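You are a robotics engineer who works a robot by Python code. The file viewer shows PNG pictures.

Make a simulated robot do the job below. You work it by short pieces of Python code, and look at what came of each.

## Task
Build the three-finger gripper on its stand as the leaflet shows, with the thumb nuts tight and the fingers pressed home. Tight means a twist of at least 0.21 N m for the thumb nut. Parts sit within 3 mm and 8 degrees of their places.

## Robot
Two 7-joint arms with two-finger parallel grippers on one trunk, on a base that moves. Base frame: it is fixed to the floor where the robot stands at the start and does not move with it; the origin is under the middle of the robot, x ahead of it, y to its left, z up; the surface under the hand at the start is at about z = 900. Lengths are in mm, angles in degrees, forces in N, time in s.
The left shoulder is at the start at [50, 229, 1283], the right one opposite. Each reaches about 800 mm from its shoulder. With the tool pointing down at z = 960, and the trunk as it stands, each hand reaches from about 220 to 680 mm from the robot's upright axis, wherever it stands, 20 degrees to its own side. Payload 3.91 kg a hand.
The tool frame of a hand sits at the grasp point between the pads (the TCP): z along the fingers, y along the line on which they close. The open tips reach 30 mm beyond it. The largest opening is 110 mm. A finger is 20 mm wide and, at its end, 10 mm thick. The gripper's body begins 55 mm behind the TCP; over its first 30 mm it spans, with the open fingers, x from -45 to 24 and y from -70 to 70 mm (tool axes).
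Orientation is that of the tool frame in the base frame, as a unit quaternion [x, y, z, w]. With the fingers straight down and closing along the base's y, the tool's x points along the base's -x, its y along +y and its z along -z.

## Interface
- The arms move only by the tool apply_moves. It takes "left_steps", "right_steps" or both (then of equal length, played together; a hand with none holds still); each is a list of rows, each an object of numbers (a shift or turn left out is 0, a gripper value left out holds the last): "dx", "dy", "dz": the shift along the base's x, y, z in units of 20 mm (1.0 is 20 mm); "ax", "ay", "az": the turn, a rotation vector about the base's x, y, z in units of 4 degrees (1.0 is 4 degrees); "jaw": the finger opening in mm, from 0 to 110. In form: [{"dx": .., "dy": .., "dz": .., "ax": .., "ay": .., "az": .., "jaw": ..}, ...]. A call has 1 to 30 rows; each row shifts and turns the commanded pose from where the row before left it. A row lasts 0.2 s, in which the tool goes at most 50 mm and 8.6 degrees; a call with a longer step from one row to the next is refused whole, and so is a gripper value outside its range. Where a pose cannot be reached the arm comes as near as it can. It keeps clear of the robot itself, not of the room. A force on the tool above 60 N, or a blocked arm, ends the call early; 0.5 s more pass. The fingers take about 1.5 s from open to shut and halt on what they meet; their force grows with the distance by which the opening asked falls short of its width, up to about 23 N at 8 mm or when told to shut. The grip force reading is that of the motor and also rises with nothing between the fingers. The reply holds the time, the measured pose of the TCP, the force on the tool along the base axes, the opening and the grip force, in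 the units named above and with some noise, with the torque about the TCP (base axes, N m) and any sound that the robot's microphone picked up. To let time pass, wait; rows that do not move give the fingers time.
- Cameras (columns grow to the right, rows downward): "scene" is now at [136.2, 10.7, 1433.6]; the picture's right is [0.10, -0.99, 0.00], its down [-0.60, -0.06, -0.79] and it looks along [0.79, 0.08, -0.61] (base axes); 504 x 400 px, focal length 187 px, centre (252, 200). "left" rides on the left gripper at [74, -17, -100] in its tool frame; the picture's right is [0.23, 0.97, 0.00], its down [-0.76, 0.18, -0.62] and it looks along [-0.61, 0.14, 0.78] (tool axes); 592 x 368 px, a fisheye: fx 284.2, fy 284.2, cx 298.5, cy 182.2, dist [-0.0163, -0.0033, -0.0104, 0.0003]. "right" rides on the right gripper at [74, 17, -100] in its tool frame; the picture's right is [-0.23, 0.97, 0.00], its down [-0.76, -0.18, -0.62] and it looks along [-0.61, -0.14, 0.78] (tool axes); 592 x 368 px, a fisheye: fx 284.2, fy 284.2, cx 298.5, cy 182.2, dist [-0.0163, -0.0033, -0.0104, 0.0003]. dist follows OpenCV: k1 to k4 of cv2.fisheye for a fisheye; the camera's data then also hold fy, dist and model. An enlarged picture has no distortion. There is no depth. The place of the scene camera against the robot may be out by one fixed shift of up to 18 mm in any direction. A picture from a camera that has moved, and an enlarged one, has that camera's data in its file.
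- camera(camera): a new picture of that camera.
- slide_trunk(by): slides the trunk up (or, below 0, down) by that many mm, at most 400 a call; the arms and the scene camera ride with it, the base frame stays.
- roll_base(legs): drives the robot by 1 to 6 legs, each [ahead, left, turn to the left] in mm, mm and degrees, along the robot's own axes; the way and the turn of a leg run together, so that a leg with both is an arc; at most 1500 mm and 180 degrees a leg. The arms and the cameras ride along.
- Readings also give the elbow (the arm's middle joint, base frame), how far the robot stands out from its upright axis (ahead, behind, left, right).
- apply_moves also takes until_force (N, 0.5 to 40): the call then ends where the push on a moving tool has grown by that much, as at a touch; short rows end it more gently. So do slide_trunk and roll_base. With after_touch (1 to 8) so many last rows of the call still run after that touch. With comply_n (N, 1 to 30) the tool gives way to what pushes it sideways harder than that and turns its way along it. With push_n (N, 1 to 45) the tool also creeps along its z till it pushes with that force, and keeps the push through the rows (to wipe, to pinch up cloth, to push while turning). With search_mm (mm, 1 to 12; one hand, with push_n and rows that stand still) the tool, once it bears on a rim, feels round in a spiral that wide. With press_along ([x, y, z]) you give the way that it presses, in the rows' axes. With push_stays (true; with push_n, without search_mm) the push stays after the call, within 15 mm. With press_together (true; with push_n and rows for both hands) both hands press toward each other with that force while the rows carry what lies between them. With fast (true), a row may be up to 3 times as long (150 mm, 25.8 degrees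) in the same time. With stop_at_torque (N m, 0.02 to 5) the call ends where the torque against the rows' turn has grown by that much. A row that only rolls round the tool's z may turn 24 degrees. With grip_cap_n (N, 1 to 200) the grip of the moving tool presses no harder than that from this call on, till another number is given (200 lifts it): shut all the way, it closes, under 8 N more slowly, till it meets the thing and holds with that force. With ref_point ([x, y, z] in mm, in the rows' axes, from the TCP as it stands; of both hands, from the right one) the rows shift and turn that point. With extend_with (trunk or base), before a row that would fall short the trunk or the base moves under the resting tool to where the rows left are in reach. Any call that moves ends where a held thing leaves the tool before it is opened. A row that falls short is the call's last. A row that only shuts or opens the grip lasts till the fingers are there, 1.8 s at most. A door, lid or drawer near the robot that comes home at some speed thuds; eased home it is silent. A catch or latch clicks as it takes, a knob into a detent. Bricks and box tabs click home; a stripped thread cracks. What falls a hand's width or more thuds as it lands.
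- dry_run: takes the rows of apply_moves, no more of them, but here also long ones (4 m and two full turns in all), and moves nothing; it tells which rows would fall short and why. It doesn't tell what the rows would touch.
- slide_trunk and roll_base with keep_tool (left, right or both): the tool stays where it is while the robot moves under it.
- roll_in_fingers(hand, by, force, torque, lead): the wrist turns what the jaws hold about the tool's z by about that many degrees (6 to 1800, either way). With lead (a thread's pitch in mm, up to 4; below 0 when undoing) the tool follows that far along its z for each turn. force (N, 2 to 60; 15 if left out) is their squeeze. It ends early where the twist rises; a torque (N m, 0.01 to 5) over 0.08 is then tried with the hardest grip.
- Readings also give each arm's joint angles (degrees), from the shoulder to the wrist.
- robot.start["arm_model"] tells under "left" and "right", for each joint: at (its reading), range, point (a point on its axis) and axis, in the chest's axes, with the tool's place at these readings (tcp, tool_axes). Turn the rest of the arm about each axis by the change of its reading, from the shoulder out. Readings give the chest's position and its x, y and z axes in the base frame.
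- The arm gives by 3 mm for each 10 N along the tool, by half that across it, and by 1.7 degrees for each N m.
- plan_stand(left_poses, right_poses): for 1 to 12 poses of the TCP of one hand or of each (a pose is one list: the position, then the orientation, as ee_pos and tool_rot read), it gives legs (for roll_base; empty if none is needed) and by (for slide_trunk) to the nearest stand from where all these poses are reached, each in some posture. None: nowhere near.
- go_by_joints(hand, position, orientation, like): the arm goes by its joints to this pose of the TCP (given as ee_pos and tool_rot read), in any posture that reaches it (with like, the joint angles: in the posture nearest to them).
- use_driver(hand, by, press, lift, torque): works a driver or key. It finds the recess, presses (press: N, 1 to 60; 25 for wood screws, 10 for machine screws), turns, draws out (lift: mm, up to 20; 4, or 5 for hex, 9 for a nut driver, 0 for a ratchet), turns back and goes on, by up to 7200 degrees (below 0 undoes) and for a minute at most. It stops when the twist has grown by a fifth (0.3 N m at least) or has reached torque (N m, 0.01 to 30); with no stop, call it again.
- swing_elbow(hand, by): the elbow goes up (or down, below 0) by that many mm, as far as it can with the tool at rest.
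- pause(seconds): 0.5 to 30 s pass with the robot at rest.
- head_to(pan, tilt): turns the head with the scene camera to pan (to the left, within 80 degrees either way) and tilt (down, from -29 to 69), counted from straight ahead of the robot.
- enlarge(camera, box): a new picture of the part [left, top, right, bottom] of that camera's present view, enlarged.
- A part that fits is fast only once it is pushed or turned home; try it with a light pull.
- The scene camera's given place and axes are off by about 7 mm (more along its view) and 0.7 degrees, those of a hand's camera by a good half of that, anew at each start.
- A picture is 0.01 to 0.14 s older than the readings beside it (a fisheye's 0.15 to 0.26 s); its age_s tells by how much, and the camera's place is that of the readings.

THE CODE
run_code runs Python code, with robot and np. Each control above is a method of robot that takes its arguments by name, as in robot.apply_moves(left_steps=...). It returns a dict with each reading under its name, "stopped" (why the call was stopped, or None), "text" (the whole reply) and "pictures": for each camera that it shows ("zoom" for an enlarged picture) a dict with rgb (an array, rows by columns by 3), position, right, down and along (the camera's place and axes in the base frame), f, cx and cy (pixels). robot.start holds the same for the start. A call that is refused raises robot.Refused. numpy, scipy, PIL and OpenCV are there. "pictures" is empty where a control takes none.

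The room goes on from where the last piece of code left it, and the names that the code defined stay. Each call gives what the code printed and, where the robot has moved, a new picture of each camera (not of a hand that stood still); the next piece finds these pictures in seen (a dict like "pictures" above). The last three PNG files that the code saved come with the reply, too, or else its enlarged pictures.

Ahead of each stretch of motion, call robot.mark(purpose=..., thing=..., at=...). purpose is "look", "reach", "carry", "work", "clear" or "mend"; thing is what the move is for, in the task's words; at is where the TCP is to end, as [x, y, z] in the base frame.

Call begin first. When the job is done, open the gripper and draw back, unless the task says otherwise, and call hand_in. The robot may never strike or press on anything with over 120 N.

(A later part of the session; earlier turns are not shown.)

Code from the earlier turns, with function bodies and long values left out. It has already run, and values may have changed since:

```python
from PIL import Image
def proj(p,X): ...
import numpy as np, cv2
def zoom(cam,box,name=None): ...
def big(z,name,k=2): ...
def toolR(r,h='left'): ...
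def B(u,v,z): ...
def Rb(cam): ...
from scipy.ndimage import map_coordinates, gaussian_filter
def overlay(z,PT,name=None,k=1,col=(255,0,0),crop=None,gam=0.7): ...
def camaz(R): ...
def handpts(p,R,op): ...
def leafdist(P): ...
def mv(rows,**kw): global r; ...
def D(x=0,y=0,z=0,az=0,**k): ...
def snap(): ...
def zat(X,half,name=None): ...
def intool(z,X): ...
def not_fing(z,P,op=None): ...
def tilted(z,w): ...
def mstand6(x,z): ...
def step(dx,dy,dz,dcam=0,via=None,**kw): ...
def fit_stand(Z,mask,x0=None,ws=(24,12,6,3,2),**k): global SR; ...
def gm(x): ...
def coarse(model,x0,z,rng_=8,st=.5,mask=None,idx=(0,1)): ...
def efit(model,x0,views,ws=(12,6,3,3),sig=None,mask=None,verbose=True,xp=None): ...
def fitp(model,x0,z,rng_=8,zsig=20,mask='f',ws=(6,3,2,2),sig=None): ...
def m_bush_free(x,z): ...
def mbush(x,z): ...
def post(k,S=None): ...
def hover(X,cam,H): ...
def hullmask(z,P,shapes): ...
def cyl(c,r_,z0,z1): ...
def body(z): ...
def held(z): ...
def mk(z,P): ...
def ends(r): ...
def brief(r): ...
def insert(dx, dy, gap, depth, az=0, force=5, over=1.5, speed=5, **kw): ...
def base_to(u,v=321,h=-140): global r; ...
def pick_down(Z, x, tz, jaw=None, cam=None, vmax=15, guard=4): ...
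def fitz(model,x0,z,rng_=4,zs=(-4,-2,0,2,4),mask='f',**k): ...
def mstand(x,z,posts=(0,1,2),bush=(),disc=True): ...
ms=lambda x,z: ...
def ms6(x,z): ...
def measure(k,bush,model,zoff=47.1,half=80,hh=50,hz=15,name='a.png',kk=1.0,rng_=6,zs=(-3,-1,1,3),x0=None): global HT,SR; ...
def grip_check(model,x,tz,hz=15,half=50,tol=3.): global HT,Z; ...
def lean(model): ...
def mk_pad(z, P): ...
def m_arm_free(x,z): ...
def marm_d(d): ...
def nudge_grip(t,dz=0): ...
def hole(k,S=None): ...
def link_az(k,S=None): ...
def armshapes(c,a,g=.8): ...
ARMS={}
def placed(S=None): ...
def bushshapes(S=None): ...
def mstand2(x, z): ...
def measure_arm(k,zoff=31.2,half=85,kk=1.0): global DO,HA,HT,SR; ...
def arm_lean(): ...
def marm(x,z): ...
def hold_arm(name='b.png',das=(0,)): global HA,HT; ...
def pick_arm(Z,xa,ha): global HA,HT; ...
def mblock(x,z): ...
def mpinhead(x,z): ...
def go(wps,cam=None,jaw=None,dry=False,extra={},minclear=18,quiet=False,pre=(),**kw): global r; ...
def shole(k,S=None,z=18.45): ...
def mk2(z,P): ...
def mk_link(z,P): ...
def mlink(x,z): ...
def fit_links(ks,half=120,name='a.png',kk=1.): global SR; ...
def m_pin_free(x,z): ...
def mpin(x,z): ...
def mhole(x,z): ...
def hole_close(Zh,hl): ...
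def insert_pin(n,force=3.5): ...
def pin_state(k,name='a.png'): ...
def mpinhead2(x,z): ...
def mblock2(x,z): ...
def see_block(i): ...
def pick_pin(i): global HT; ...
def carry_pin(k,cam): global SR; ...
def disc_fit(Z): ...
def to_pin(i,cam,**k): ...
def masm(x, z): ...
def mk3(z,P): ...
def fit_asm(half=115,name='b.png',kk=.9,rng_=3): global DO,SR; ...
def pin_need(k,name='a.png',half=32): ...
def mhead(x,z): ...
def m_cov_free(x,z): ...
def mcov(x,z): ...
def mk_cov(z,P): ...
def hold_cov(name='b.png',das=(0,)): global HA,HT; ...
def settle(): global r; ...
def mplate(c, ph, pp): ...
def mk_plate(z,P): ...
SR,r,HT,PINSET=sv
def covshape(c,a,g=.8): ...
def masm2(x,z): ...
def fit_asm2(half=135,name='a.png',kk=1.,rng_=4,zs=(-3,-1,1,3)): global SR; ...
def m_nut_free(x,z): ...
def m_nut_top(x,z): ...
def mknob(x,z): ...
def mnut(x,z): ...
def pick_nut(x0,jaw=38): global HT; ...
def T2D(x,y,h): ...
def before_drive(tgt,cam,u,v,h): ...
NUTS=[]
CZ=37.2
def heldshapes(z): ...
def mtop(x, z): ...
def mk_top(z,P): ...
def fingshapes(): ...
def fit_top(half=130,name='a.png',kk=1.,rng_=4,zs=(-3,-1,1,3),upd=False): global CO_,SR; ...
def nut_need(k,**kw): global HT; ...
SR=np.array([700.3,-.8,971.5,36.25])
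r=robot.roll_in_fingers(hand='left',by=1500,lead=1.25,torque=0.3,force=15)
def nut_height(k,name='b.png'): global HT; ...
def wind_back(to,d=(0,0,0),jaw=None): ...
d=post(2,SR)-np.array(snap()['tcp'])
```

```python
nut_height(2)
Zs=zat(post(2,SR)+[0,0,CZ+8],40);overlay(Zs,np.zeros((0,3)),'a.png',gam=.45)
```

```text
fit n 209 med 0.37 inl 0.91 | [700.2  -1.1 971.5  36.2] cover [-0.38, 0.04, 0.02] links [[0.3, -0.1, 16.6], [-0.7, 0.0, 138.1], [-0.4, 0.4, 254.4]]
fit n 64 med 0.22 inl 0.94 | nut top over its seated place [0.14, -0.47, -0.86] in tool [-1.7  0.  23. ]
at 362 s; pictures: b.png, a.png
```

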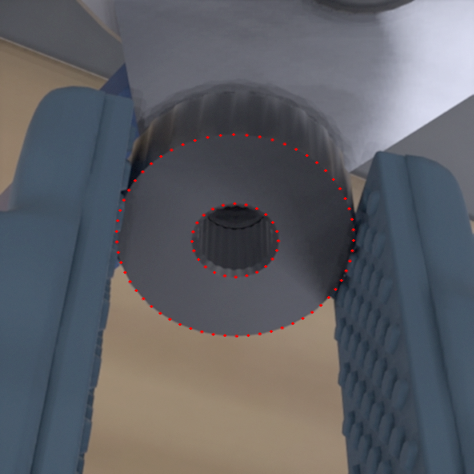

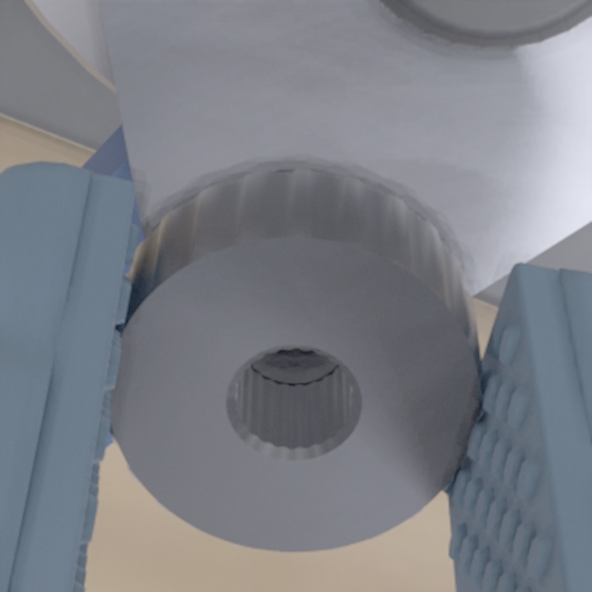

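```python
ND=np.array([13.57,4.95,9.0])
def nut_in_tool():
    Z=snap();t=Z['tcp']+Z['R']@HT;Zh=zat(t,55);y=fitz(mnut,t,Zh,3,zs=(-1.5,1.5),mask=mk_pad);return intool(Zh,y),Zh,y
def stroke(to=330,ang=224,step=8,tq=.1,cap=12,centre=True,zt=22.3):
    global HT
    mv(wind_back(to,jaw=36));rows=[]
    if centre:
        settle();t,Zh,y=nut_in_tool();HT=t;print('in tool',t)
        d=toolR(r)@np.array([t[0],t[1],0]);dz=zt-t[2]
        if np.hypot(*d[:2])>.6 or abs(dz)>1: rows=[D(d[0],d[1],dz if abs(dz)>1 else 0)]
    n=int(ang//step)
    mv(rows+[D(jaw=0)],grip_cap_n=cap)
    mv([D(z=-1.25*step/360,az=-step)]*min(n,30),stop_at_torque=tq)
    st=r['stopped'];settle();print('torque',r['left_torque'],'F',r['left_contact_force'],'cam',round(camaz(toolR(r)),1));return st
st=stroke()
```

```text
t365.8 tcp [ 704.2  -35.6 1053.4] cam 330.5 tilt [-0.7 -0.1] F [-0.6, 0.4, -0.3] T [0.01, -0.01, -0.02] open 35.7 grip 0.1 q [83, 24, -82, 44, -98, 88, 114] elb 1253 ch 1286
fit n 82 med 0.22 inl 0.87 | in tool [ 0.2 -0.5 22.1]
t367.2 tcp [ 704.   -34.8 1052.6] cam 330.4 tilt [-0.6 -0.1] F [-0.2, 0.5, 0.4] T [-0.04, 0.01, -0.02] open 27.1 grip 10.6 q [83, 24, -82, 44, -97, 88, 114] elb 1253 ch 1286
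t372.2 tcp [ 703.9  -35.3 1051.6] cam 246.3 tilt [-0.1  0.3] F [0.7, 0.4, -0.4] T [0.01, -0.01, 0.02] open 26.9 grip 10.1 q [84, 24, -84, 42, -96, 88, 29] elb 1256 ch 1286
  >> ['stopped in row 11 (left hand): the torque grew by the amount asked']
torque [0.0, 0.01, -0.02] F [0.3, 0.7, 0.1] cam 246.3
at 373 s; pictures: scene, left, 633_zoom.png
```

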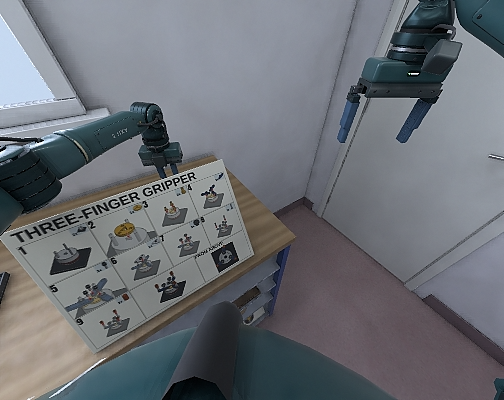

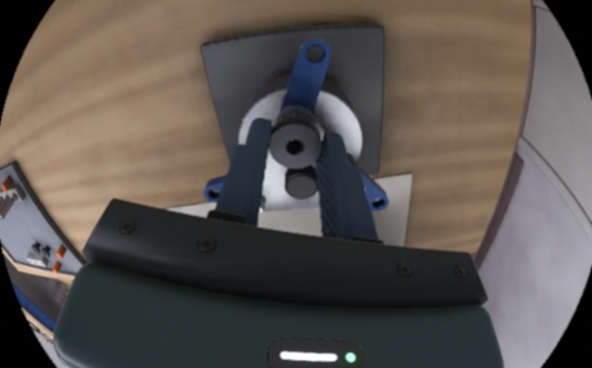

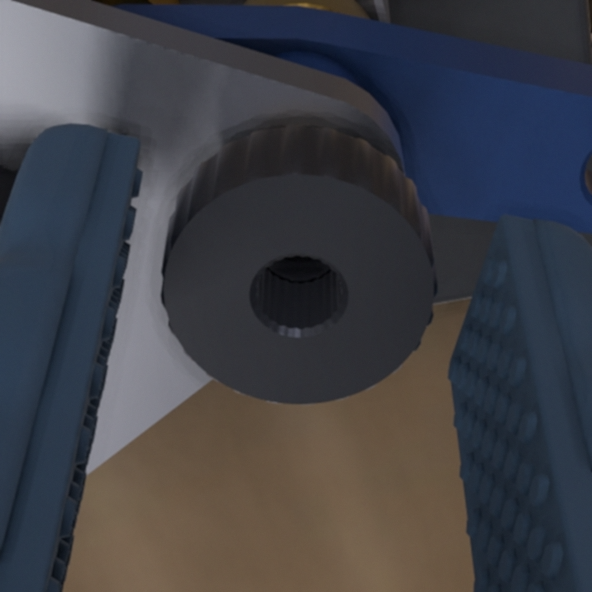

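```python
mv([D(jaw=0)],grip_cap_n=200)
mv([D(az=-2)]*30,stop_at_torque=.28);print(r['text'].split('\n')[-1]);settle();print(r['left_torque'],camaz(toolR(r)))
Image.fromarray(np.zeros((8,8,3),np.uint8)).save('a.png')
```

```text
t373.8 tcp [ 703.8  -35.3 1051.6] cam 246.5 tilt [-0.2  0.6] F [-0.9, 0.3, -7.1] T [-0.01, 0.0, 0.07] open 26.9 grip 22.2 q [84, 24, -84, 43, -96, 88, 30] elb 1256 ch 1285
t380.1 tcp [ 703.6  -35.9 1054.1] cam 187.0 tilt [0.2 0.6] F [-0.9, 0.7, -6.8] T [-0.01, 0.03, 0.22] open 26.9 grip 21.7 q [84, 23, -85, 42, -95, 88, -30] elb 1260 ch 1286
head pan, tilt: [0.0, 43.9]
[0.02, -0.03, 0.15] 186.85595907414546
at 381 s; pictures: scene, left, a.png
```

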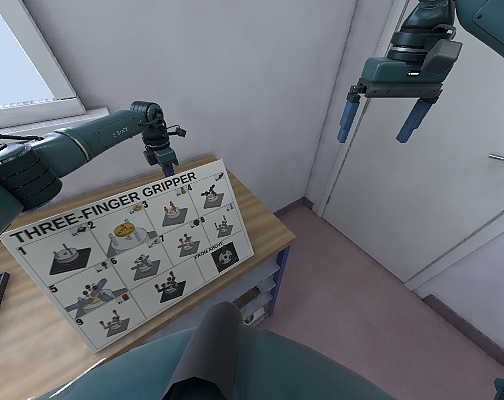

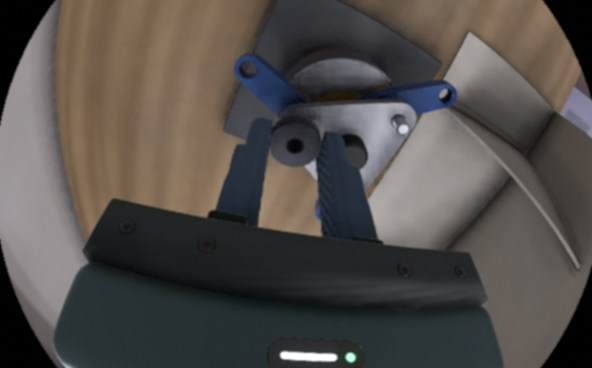

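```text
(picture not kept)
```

```python
mv([D(z=-1,az=-1),D(z=-1,az=-2)]+[D(az=-2)]*22,stop_at_torque=.14)
T=[]
for i in range(3): settle();T.append(r['left_torque'][2])
print(T,r['left_contact_force'],camaz(toolR(r)))
```

```text
t388.8 tcp [ 705.2  -35.7 1054.4] cam 140.3 tilt [ 0.6 -0.1] F [-1.4, -3.3, -0.7] T [-0.12, -0.01, 0.24] open 26.7 grip 22.7 q [85, 24, -86, 43, -95, 88, -76] elb 1259 ch 1286
[0.18, 0.14, 0.05] [-0.1, -2.8, -0.9] 139.8367635095372
at 390 s; pictures: scene, left
```

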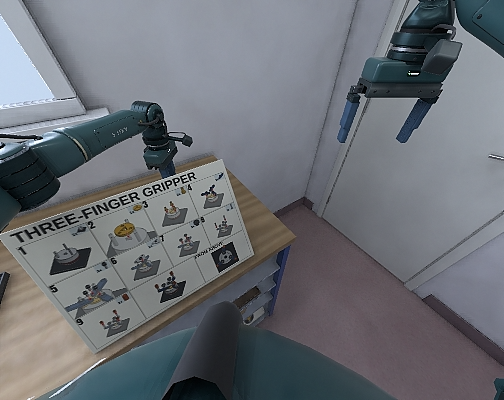

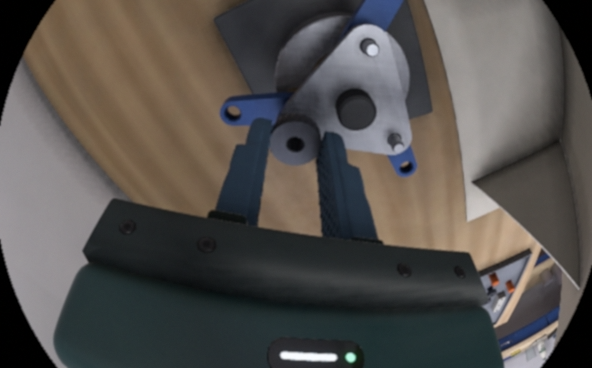

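```python
t,Za,y=nut_in_tool();print(t);HT=t
Za=zat(y,40)
def unroll(Z,y,r_=13.9,zs=(-1,-8.5)):
    a0=camaz(Z['R'])+11.2;A=np.radians(a0+np.linspace(-70,70,560));H=np.linspace(*zs,50)
    P=np.stack([np.tile(y[0]+r_*np.cos(A),(50,1)),np.tile(y[1]+r_*np.sin(A),(50,1)),np.tile(y[2]+H[:,None],(1,560))],-1).reshape(-1,3)
    uv=proj(Z,P);g=map_coordinates(Z['rgb'].astype(float).mean(2),[uv[:,1],uv[:,0]],order=1).reshape(50,560)
    g=g/gaussian_filter(g,(20,30));return np.clip(128+(g-1)*900,0,255).astype(np.uint8)
U1=unroll(Za,y)
mv([D(az=-1.75)]*4);settle();print(r['left_torque'])
t,Zb_,y2=nut_in_tool();print(t);Zb_=zat(y2,40);U2=unroll(Zb_,y2)
Image.fromarray(np.vstack([U1,np.zeros((4,560),np.uint8),U2])).resize((840,312)).save('a.png')
Image.fromarray(np.hstack([overlay(Za,np.zeros((0,3)),gam=.5),overlay(Zb_,np.zeros((0,3)),gam=.5)])).save('b.png')
```

```text
fit n 73 med 0.16 inl 0.95 | [ 1.2 -0.1 24.1]
t391.4 tcp [ 704.9  -35.5 1054.6] cam 133.1 tilt [ 0.2 -0.1] F [-0.8, -0.7, -1.4] T [-0.03, 0.02, 0.19] open 27.0 grip 23.4 q [85, 24, -86, 43, -95, 88, -84] elb 1258 ch 1285
[0.01, 0.04, 0.1]
fit n 75 med 0.20 inl 0.91 | [ 0.7 -0.1 24.2]
at 392 s; pictures: scene, left, a.png, b.png
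```

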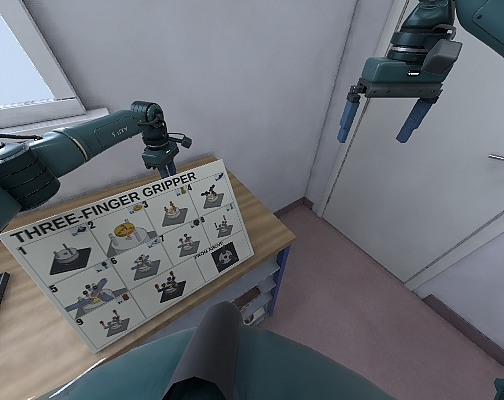

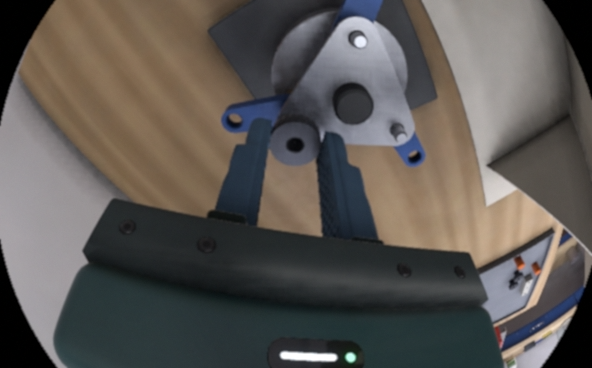

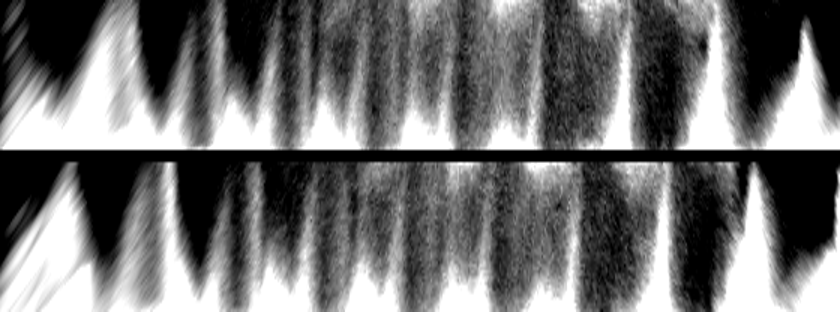

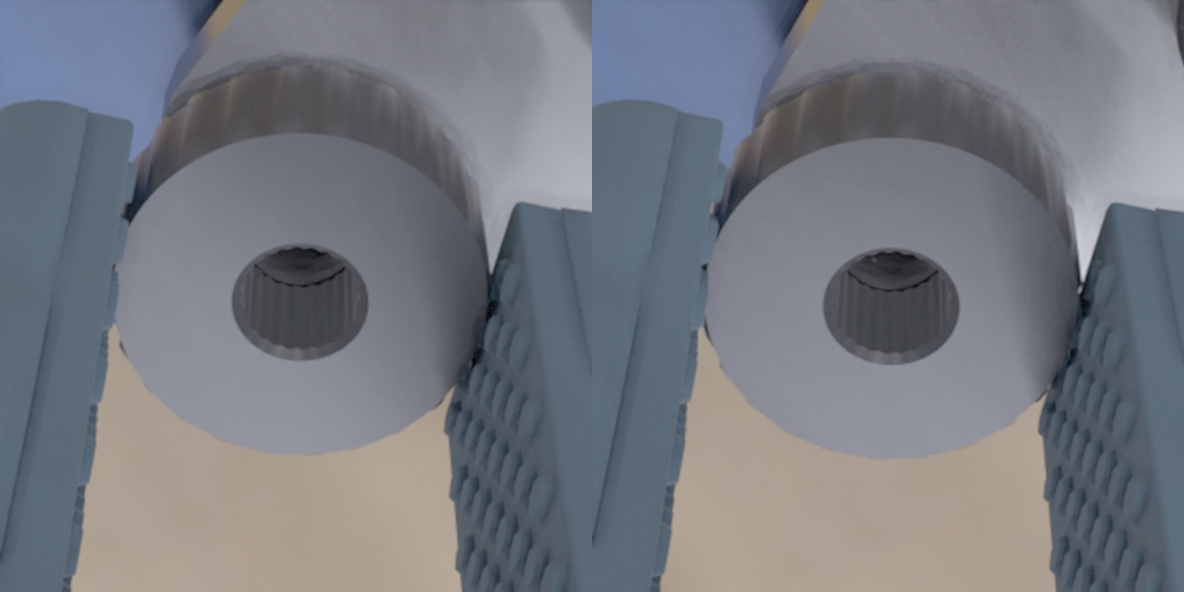

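```python
r=robot.pause(seconds=2);print('baseline',r['left_torque'])
mv([D(z=-.2,az=-2)]*8,stop_at_torque=.25)
Image.fromarray(np.zeros((8,8,3),np.uint8)).save('a.png')
```

```text
baseline [0.01, 0.02, 0.07]
t395.9 tcp [ 704.6  -36.  1054.2] cam 116.6 tilt [ 0.3 -0.2] F [-2.5, -0.5, 2.8] T [-0.02, 0.0, 0.06] open 26.4 grip 22.1 q [85, 24, -86, 43, -95, 88, -100] elb 1258 ch 1285
at 396 s; pictures: scene, left, a.png
```

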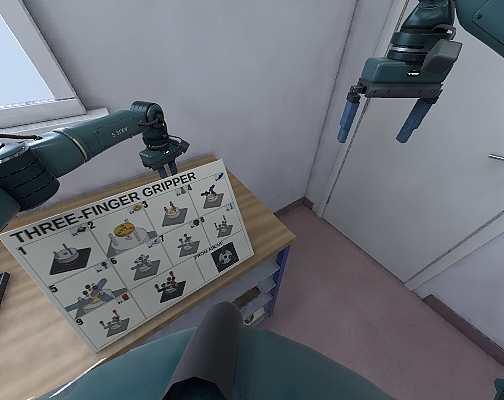

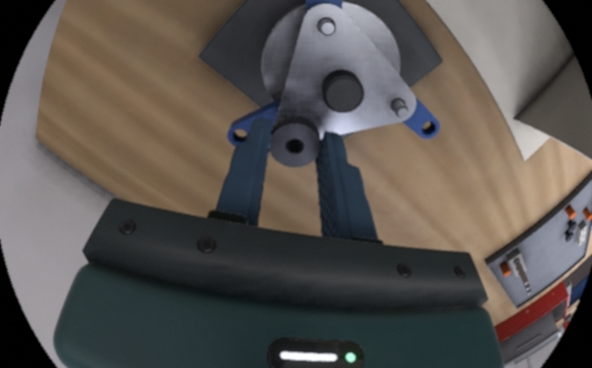

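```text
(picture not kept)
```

```python
mv(wind_back(215,(0,0,-1.2),jaw=36))
settle();t,Zh,y=nut_in_tool();print(t)
r=robot.roll_in_fingers(hand='left',by=90,lead=1.25,torque=0.3,force=23);brief(r);print(r['stopped']);print([l for l in r['text'].split('\n') if not l.startswith('right')])
Image.fromarray(np.zeros((8,8,3),np.uint8)).save('a.png')
```

```text
t398.4 tcp [ 704.5  -35.5 1050.5] cam 215.1 tilt [0.  0.5] F [0.3, -0.1, 0.1] T [0.0, 0.03, -0.01] open 35.4 grip 0.1 q [84, 24, -85, 42, -96, 88, -2] elb 1256 ch 1285
fit n 84 med 0.17 inl 0.87 | [ 0.9 -0.1 19.6]
t415.0 tcp [ 703.7  -35.5 1050.5] cam 113.9 tilt [-0.3  0.3] F [0.6, -0.3, 0.5] T [0.0, -0.01, 0.01] open 42.4 grip 0.2 q [84, 24, -86, 42, -94, 87, -103] elb 1259 ch 1285
  >> ['fingers rolled: 90.0', 'strokes: 3']
None
['t: 415.0', 'left_ee_pos: [703.7, -35.5, 1050.5]', 'left_tool_rot: [0.461, 0.888, 0.001, -0.003]', 'left_contact_force: [0.6, -0.3, 0.5]', 'left_mean force: [-0.05, 0.11, 0.05]', 'left_torque: [0.0, -0.01, 0.01]', 'left_opening: 42.4', 'left_grasp_force: 0.2', 'left_joint angles: [84.3, 23.6, -86.1, 42.3, -94.4, 87.3, -103.0]', 'left_elbow: [887.9, 200.3, 1258.9]', 'trunk travel left (down, up): [-505.0, -2.0]', 'robot x, y, heading: [717.3, 642.6, -113.5]', 'stands out: [691.0, 295.0, 393.0, 503.0]', 'chest position: [716.3, 645.0, 1284.9]', 'chest axes: [[-0.3944, -0.9189, 0.0], [0.9189, -0.3944, 0.0], [0.0, 0.0, 1.0]]', 'head pan, tilt: [0.0, 43.9]', 'fingers rolled: 90.0', 'strokes: 3']
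at 415 s; pictures: scene, right, left, a.png
```

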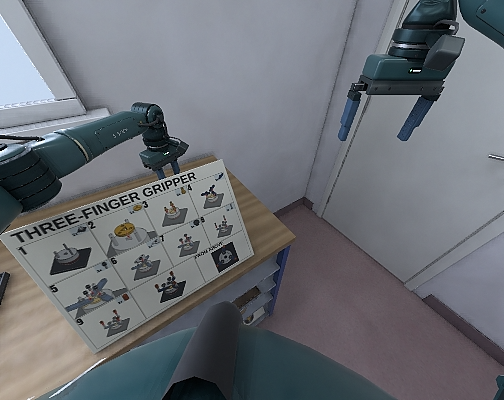

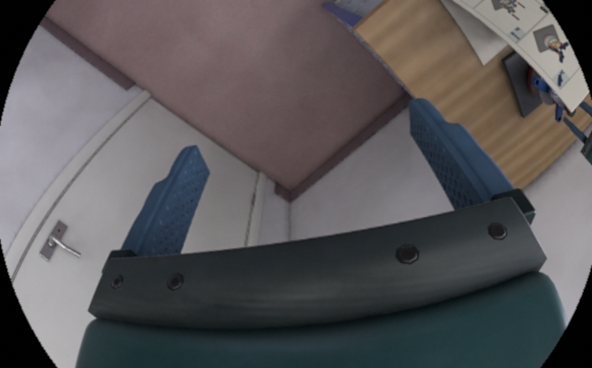

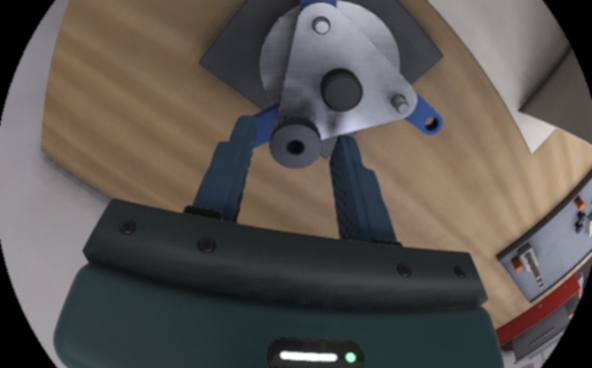

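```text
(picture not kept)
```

```python
settle();t,Zh,y=nut_in_tool();print(t);HT=t
mv([D(jaw=0)]);settle();print('baseline',r['left_torque'],r['left_contact_force'])
mv([D(az=-2)]*13,stop_at_torque=.25)
Image.fromarray(np.zeros((8,8,3),np.uint8)).save('a.png')
```

```text
fit n 84 med 0.12 inl 0.93 | [-0.2  0.4 21.1]
t416.5 tcp [ 704.   -35.1 1050.6] cam 113.9 tilt [-0.3  0.3] F [0.1, 0.6, 0.2] T [0.02, -0.02, 0.05] open 27.2 grip 22.8 q [84, 24, -86, 42, -94, 87, -103] elb 1259 ch 1285
baseline [0.0, -0.02, -0.03] [-0.3, 0.5, 0.0]
t420.2 tcp [ 704.2  -35.3 1050.6] cam 96.9 tilt [0.1 0.1] F [0.3, -0.7, 0.2] T [0.03, 0.0, -0.06] open 26.6 grip 22.8 q [84, 24, -86, 43, -94, 87, -120] elb 1259 ch 1285
  >> ['stopped in row 10 (left hand): the torque grew by the amount asked']
at 420 s; pictures: scene, left, a.png
```

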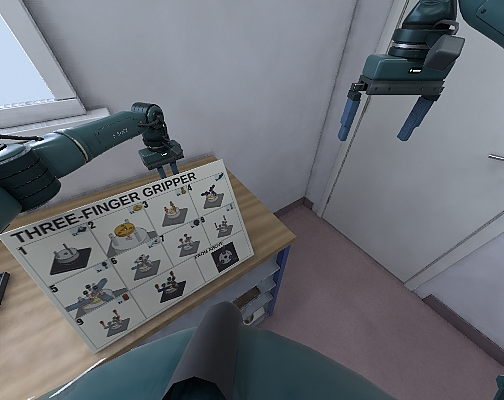

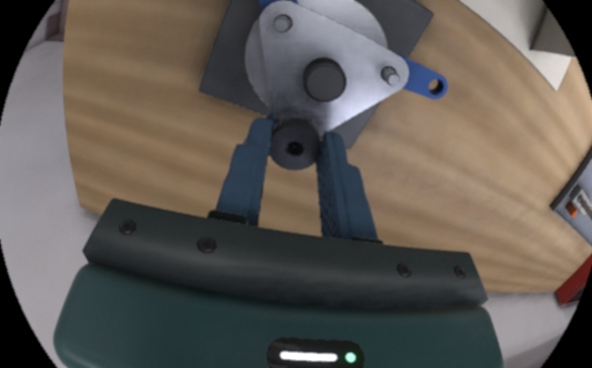

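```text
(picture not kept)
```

```python
NUTS.append(2)
robot.mark(purpose='clear',thing='thumb nut',at=[704,-35,1100])
mv([D(jaw=38)])
NB=np.array([1314.4,278.2])
robot.mark(purpose='reach',thing='thumb nut',at=[NB[0],NB[1],949])
p=np.array(r['left_ee_pos'])
if go([p+[0,0,55],B(700,-320,1100),B(880,-190,1065),np.r_[NB,1028],np.r_[NB,988]],cam=344,turn=(0.05,.85),blend=30,minclear=25):
    settle();ok=pick_nut(np.r_[NB,926.]);print(ok)
```

```text
t421.5 tcp [ 704.   -35.8 1056.7] cam 96.9 tilt [-0.1  0.1] F [0.0, -0.3, -0.5] T [0.0, -0.03, -0.01] open 37.4 grip 0.0 q [85, 24, -86, 43, -94, 88, -120] elb 1261 ch 1285
37 rows; arm clear 46 hand clear 68 short 0.0 q end [  86.  122. -109.   84.  -86.   68.   69.]
t430.4 tcp [1315.   281.   985.6] cam 343.9 tilt [ 0.1 -0.2] F [0.2, -0.6, 0.3] T [-0.03, -0.03, 0.0] open 37.4 grip 0.1 q [85, 122, -109, 84, -84, 67, 68] elb 1293 ch 1283
fit n 77 med 0.23 inl 0.90 | [1312.5  277.1  926.9] [-2.4  1.9 57.1]
t433.1 tcp [1312.9  278.7  952.3] cam 343.9 tilt [ 0.1 -0.2] F [-0.5, -0.4, -0.4] T [0.0, 0.0, 0.04] open 37.4 grip 0.0 q [87, 120, -116, 82, -84, 62, 68] elb 1278 ch 1282
fit n 77 med 0.27 inl 0.86 | [ 0.1  0.2 22. ]
t435.1 tcp [1312.   278.5  951. ] cam 343.9 tilt [ 0.2 -0.2] F [-0.6, -1.2, -0.4] T [0.0, -0.03, 0.02] open 26.4 grip 22.9 q [86, 120, -116, 82, -84, 62, 68] elb 1281 ch 1282
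fit n 64 med 0.31 inl 0.89 | held [ 0.3 -0.1 20.9]
True
at 436 s; pictures: scene, left, a.png, b.png
```

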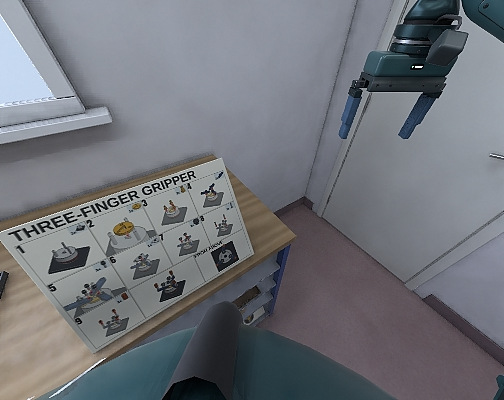

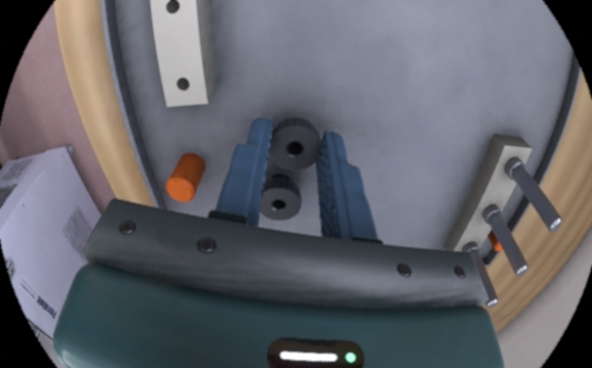

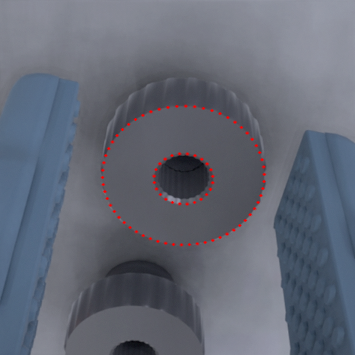

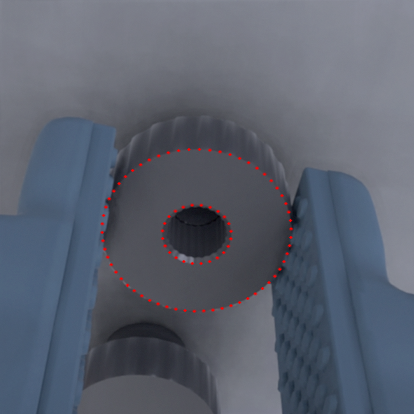

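```python
cam=350
tgt=hover(post(1)+[0,0,47.1+22+9],cam,HT)
robot.mark(purpose='carry',thing='thumb nut',at=list(tgt-[0,0,11]))
p=np.array(r['left_ee_pos'])
go([p+[0,0,55],B(900,-185,1060)],blend=20,quiet=True)
r=robot.swing_elbow(hand='left',by=-85);brief(r)
if go([B(700,-315,1100),B(380,-300,1105),tgt+[0,0,35],tgt],cam=cam,blend=28,minclear=25):
    settle();SR=np.array([700.3,-.8,971.5,36.25]);CO_=np.array([-.35,.05,-.05]);ARMS.update({0:16.6,1:138.0,2:254.4});LO={0:(.3,-.1),1:(-.7,0),2:(-.4,.4)}
    n=nut_need(1,kk=1.1,rng_=5)
```

```text
t437.3 tcp [1285.3  243.  1061. ] cam 343.9 tilt [ 0.2 -0.2] F [-0.7, -0.3, -1.1] T [-0.02, -0.03, 0.02] open 26.4 grip 23.2 q [80, 121, -92, 89, -84, 79, 75] elb 1306 ch 1280
t438.6 tcp [1285.3  243.5 1060.8] cam 343.9 tilt [ 0.1 -0.2] F [0.8, 0.4, -0.7] T [0.01, 0.01, 0.01] open 26.4 grip 23.4 q [112, 124, -102, 89, -102, 96, 74] elb 1221 ch 1285
20 rows; arm clear 82 hand clear 40 short 0.0 q end [  97.   25. -110.   59.  -76.   79.  146.]
t442.9 tcp [ 665.4   11.6 1069.9] cam 349.9 tilt [-0.1 -0.3] F [0.3, 0.7, -0.2] T [-0.01, 0.02, 0.0] open 26.4 grip 23.0 q [98, 25, -110, 59, -76, 80, 146] elb 1307 ch 1276
fit n 224 med 0.38 inl 0.79 | [701.3  -1.  971.1  36.3] cover [-0.07, 0.22, -0.03] links [[0.3, -0.1, 16.6], [-0.8, 0.1, 137.8], [-0.4, 0.3, 254.8]]
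fit n 55/84 med 0.24 inl 0.84 | held [ 0.4 -0.1 20.6] lean [-0.2 -0.7] need [2.03, 2.66, -9.32] tool axis need [2.7 2.7]
at 443 s; pictures: scene, left, a.png
```

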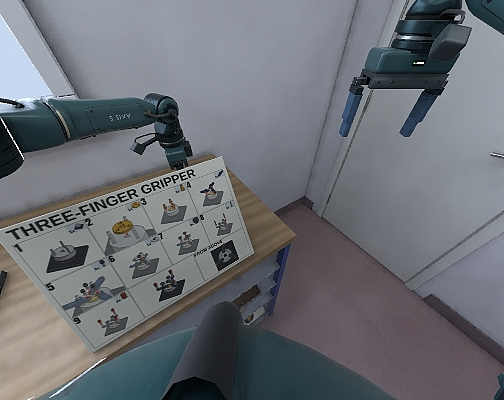

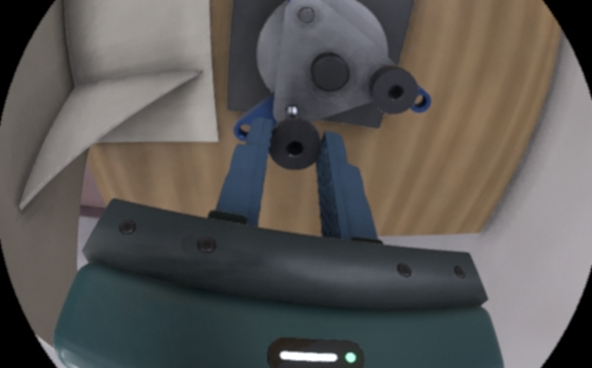

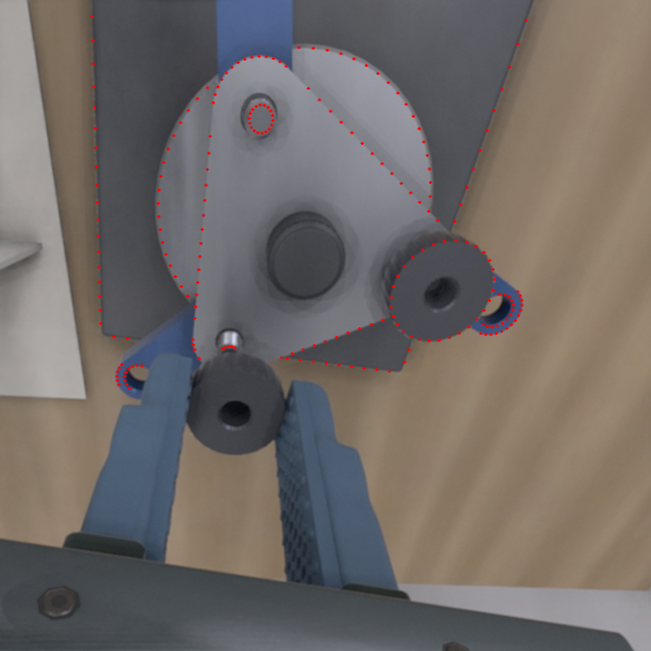

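```python
mv([D(1.5,1.8,-2),D(.7,.86,-2.5),D(z=-2)]+[D(z=-1.3)]*9,until_force=5,comply_n=2);settle();print(r['left_contact_force'],r['right_ee_pos'])
n=nut_need(1,kk=.8)
```

```text
t446.2 tcp [ 667.9   14.7 1057.8] cam 349.9 tilt [-0.1 -0.3] F [0.5, -0.7, 0.2] T [0.0, 0.0, -0.03] open 26.4 grip 22.8 q [97, 25, -110, 60, -76, 78, 146] elb 1304 ch 1276
  >> ['stopped in row 12 (left hand): the force on the tool changed by as much as was asked']
[0.4, -0.2, -0.6] [293.3, 305.1, 1282.7]
fit n 191 med 0.28 inl 0.76 | [701.7  -0.8 970.   36.3] cover [0.03, 0.18, -0.05] links [[0.3, -0.1, 16.6], [-0.7, -0.0, 138.0], [-0.4, 0.4, 254.8]]
fit n 57/84 med 0.26 inl 0.82 | held [ 0.4 -0.1 20.7] lean [-0.  -0.9] need [-0.35, 0.09, 4.24] tool axis need [0.4 0.2]
at 447 s; pictures: scene, left, a.png
```

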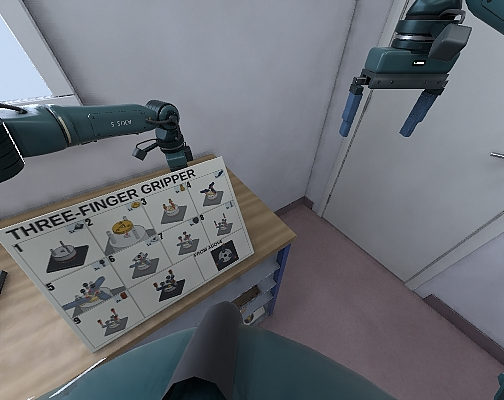

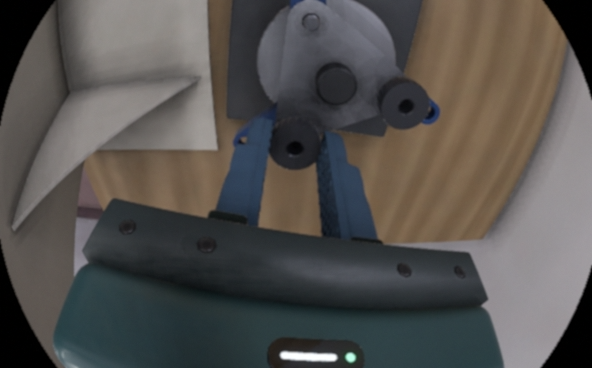

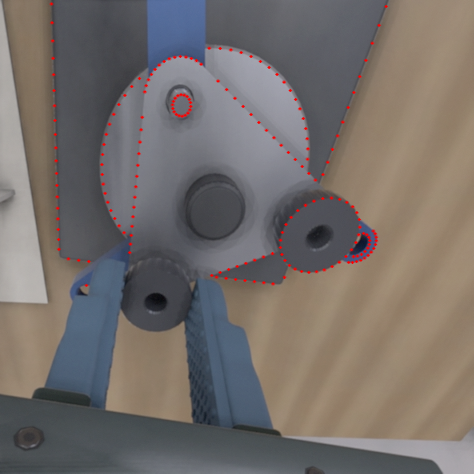

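```python
p=np.array(r['left_ee_pos']);print([round(leafdist(handpts(p,Rb(c),36))) for c in range(120,380,20)])
robot.mark(purpose='work',thing='thumb nut',at=[668,14,1052])
mv([D()]*2+[D(az=-10)]+[D(az=-20)]*10+[D(az=-10)],push_n=4,stop_at_torque=0.15);settle();print(r['left_contact_force'],r['left_torque'])
n=nut_need(1,kk=.8)
```

```text
[31, 49, 45, 48, 38, 37, 45, 62, 62, 45, 37, 38, 48]
t450.0 tcp [ 666.9   16.3 1056.2] cam 129.9 tilt [0.  0.1] F [0.0, -0.5, 2.4] T [0.06, 0.0, 0.01] open 26.4 grip 22.8 q [91, 26, -99, 59, -85, 84, -73] elb 1280 ch 1276
[0.7, -0.7, 2.4] [0.05, -0.05, -0.04]
fit n 173 med 0.42 inl 0.90 | [702.3  -1.1 969.8  36.2] cover [-0.19, 0.06, -0.2] links [[0.3, -0.1, 16.9], [-0.9, 0.2, 137.1], [-0.4, 0.5, 254.4]]
fit n 68/84 med 0.22 inl 0.96 | held [ 0.4 -0.1 20.8] lean [ 0.2 -0.3] need [0.46, -0.27, 5.06] tool axis need [ 0.2 -0. ]
at 450 s; pictures: scene, left, a.png
```

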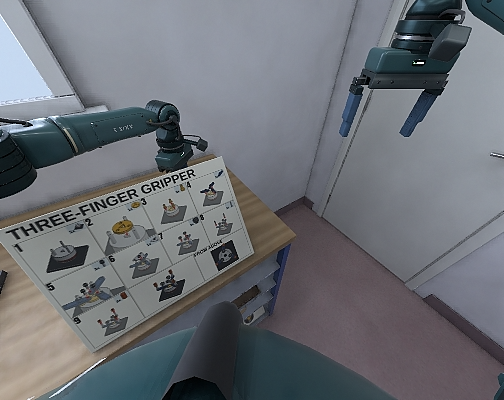

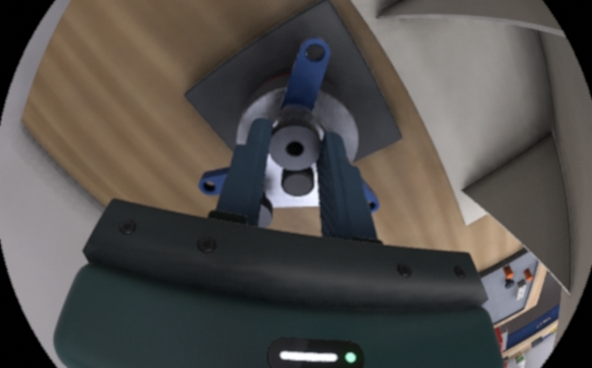

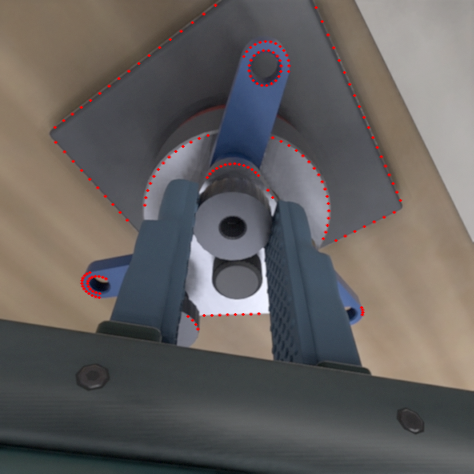

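```python
def short(r): return f"cam {camaz(toolR(r)):.0f} z {r['left_ee_pos'][2]} F {r['left_contact_force']} Tz {r['left_torque'][2]} open {r['left_opening']} elb {r['left_elbow'][2]:.0f} {'STOP '+r['stopped'][:60] if r['stopped'] else ''}"
def mq(rows,**kw):
    global r
    r=robot.apply_moves(left_steps=[{a:float(b) for a,b in x.items()} for x in rows],**kw);return r
def run_down(first_d,nmax,top=345,ang=225):
    d=first_d
    for i in range(nmax):
        mq(wind_back(top,d,jaw=36)+[D(jaw=0)])
        if r['stopped'] or not 25.5<r['left_opening']<28.5: print('odd grip',short(r));return False
        mq([D(az=-12)]+[D(az=-(ang-24)/9)]*9+[D(az=-12)],stop_at_torque=.12);print(i,short(r))
        if r['stopped']: return True
        if r['left_elbow'][2]<1245 or np.linalg.norm(r['left_contact_force'])>12: print('look');return False
        d=(0,0,-1.25*ang/360)
    return False
print(run_down((.2,0,1.8),3));settle();nut_height(1)
```

```text
0 cam 120 z 1055.7 F [-0.8, 0.8, -0.8] Tz 0.04 open 26.3 elb 1276 
1 cam 120 z 1054.1 F [-1.8, 0.7, 0.5] Tz 0.04 open 27.1 elb 1274 
2 cam 120 z 1053.6 F [0.1, 0.9, -0.4] Tz -0.04 open 26.5 elb 1270 
False
fit n 173 med 0.42 inl 0.91 | [700.4  -0.7 970.9  36.2] cover [-0.11, 0.07, 0.17] links [[0.5, -0.0, 16.8], [-0.8, 0.1, 137.3], [-0.4, 0.4, 254.4]]
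fit n 70 med 0.27 inl 0.97 | nut top over its seated place [-0.55, 0.04, 2.43] in tool [ 0.3 -0.1 20.1]
at 470 s; pictures: scene, left, a.png, b.png
```

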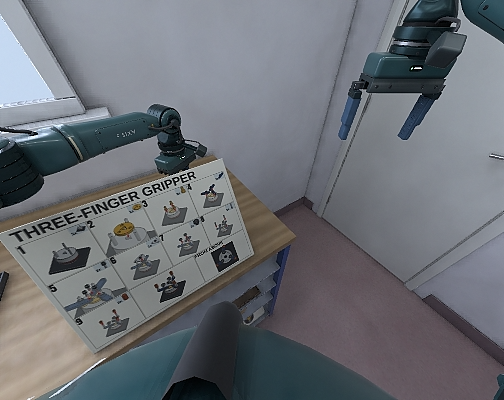

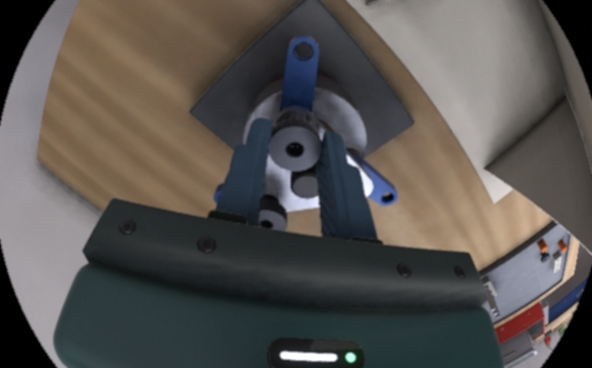

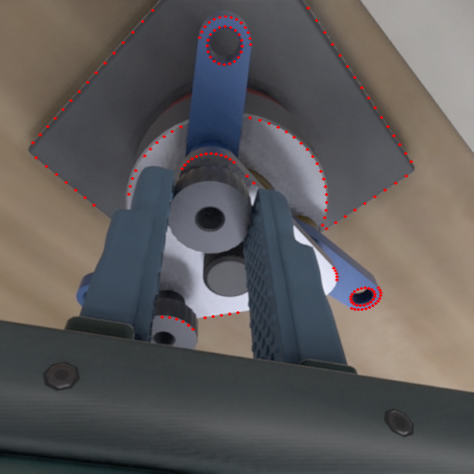

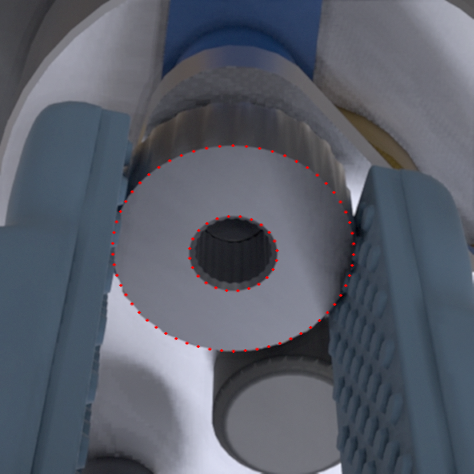

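```python
import inspect
print(short(r))
```

```text
cam 120 z 1053.6 F [0.1, 3.0, -0.4] Tz -0.04 open 26.5 elb 1270 
at 470 s; pictures: none, as the robot has not moved
```

```python
robot.mark(purpose='work',thing='thumb nut',at=[667,15,1052])
ok=run_down((0,0,1.4),4);print(ok,short(r))
print(r['text'])
```

```text
0 cam 120 z 1055.4 F [-0.7, 2.3, 0.0] Tz 0.02 open 27.0 elb 1270 
1 cam 120 z 1054.0 F [-4.3, -1.1, 0.7] Tz 0.01 open 26.3 elb 1274 
2 cam 236 z 1052.8 F [-0.1, -0.3, -0.4] Tz -0.05 open 27.0 elb 1278 STOP stopped in row 6 (left hand): the torque grew by the amount 
True cam 236 z 1052.8 F [-0.1, -0.3, -0.4] Tz -0.05 open 27.0 elb 1278 STOP stopped in row 6 (left hand): the torque grew by the amount 
t: 488.7
left_ee_pos: [666.3, 14.6, 1052.8]
left_tool_rot: [-0.551, 0.834, 0.003, -0.002]
left_contact_force: [-0.1, -0.3, -0.4]
left_torque: [0.01, 0.02, -0.05]
left_opening: 27.0
left_grasp_force: 22.8
left_joint angles: [89.8, 26.3, -97.3, 59.0, -86.0, 83.5, 32.4]
left_elbow: [903.3, 198.4, 1277.5]
right_ee_pos: [292.8, 304.7, 1281.4]
right_tool_rot: [0.835, 0.55, 0.0, 0.0]
right_contact_force: [-0.1, 0.1, 0.7]
right_torque: [-0.01, 0.02, 0.01]
right_opening: 109.9
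right_grasp_force: 0.2
right_joint angles: [104.2, 44.5, -74.9, 86.6, 99.5, -115.3, 45.6]
right_elbow: [210.9, 564.0, 1341.4]
left joints allow a turn about the tool's z of: [200.0, -140.0]
trunk travel left (down, up): [-499.0, 4.0]
robot x, y, heading: [717.3, 642.6, -113.5]
stands out: [700.0, 295.0, 414.0, 501.0]
chest position: [715.5, 645.0, 1278.6]
chest axes: [[-0.3944, -0.9189, 0.0], [0.9189, -0.3944, 0.0], [0.0, 0.0, 1.0]]
head pan, tilt: [0.0, 43.9]
stopped in row 6 (left hand): the torque grew by the amount asked; the commanded pose is now the measured one
at 489 s; pictures: scene, left
```

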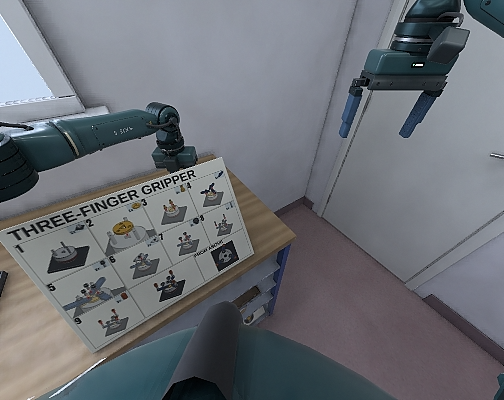

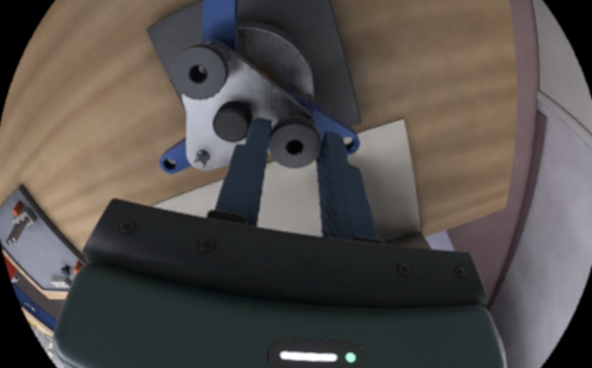

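```python
mq([D(az=-2)]*24,stop_at_torque=.23);print(short(r),r['left_torque'])
from PIL import Image
Image.fromarray(np.zeros((8,8,3),np.uint8)).save('z.png')
```

```text
cam 188 z 1053.8 F [-1.9, 2.0, 0.1] Tz 0.2 open 26.6 elb 1270  [0.01, 0.02, 0.2]
at 496 s; pictures: scene, left, z.png
```

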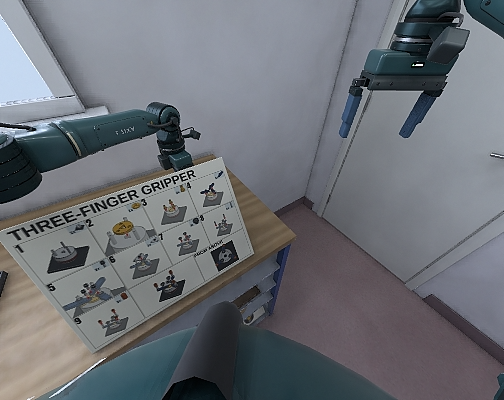

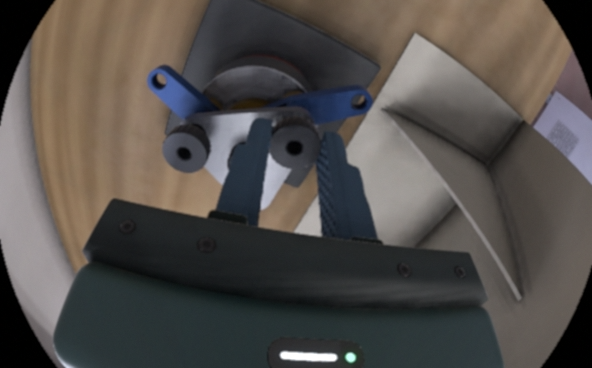

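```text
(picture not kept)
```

```python
for i in range(5):
    mq([D(az=-2)]*4);print(short(r),r['left_torque'])
    if r['left_torque'][2]>=.28: break
Image.fromarray(np.zeros((8,8,3),np.uint8)).save('z.png')
```

```text
cam 180 z 1053.8 F [-2.4, 1.0, 0.0] Tz 0.22 open 26.6 elb 1272  [0.0, 0.02, 0.22]
cam 172 z 1053.8 F [-0.1, 1.2, 0.1] Tz 0.22 open 26.6 elb 1274  [0.02, 0.01, 0.22]
cam 164 z 1053.7 F [-2.4, 1.2, 0.5] Tz 0.24 open 26.6 elb 1275  [0.06, 0.09, 0.24]
cam 156 z 1053.7 F [-0.5, 0.3, -1.7] Tz 0.12 open 26.6 elb 1271  [-0.02, 0.09, 0.12]
cam 148 z 1053.9 F [-0.2, 0.4, 0.0] Tz 0.24 open 26.7 elb 1271  [0.01, -0.03, 0.24]
at 502 s; pictures: scene, left, z.png
```

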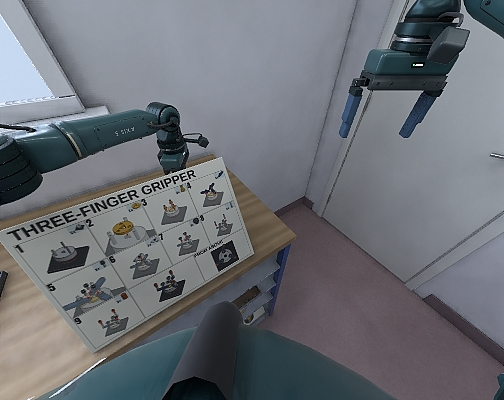

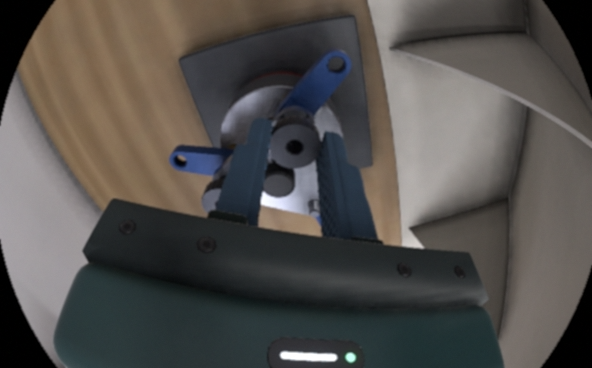

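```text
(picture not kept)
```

```python
mq(wind_back(225,(0,0,0),jaw=36)+[D(jaw=0)]);print(short(r),r['left_torque'])
mq([D(az=-2)]*20,stop_at_torque=.25);print(short(r),r['left_torque'])
Image.fromarray(np.zeros((8,8,3),np.uint8)).save('z.png')
```

```text
cam 224 z 1053.0 F [1.0, -1.2, 2.7] Tz -0.02 open 26.9 elb 1274  [-0.02, -0.01, -0.02]
cam 209 z 1055.6 F [0.9, -0.4, -0.4] Tz -0.03 open 26.6 elb 1274 STOP stopped in row 9 (left hand): the torque grew by the amount  [0.02, -0.03, -0.03]
at 507 s; pictures: scene, left, z.png
```

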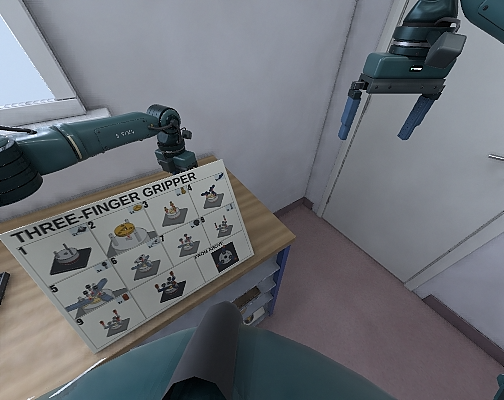

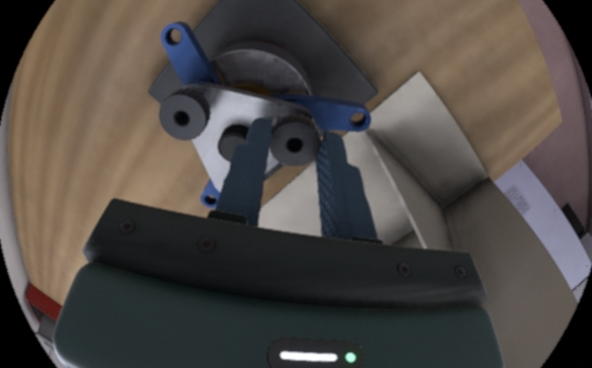

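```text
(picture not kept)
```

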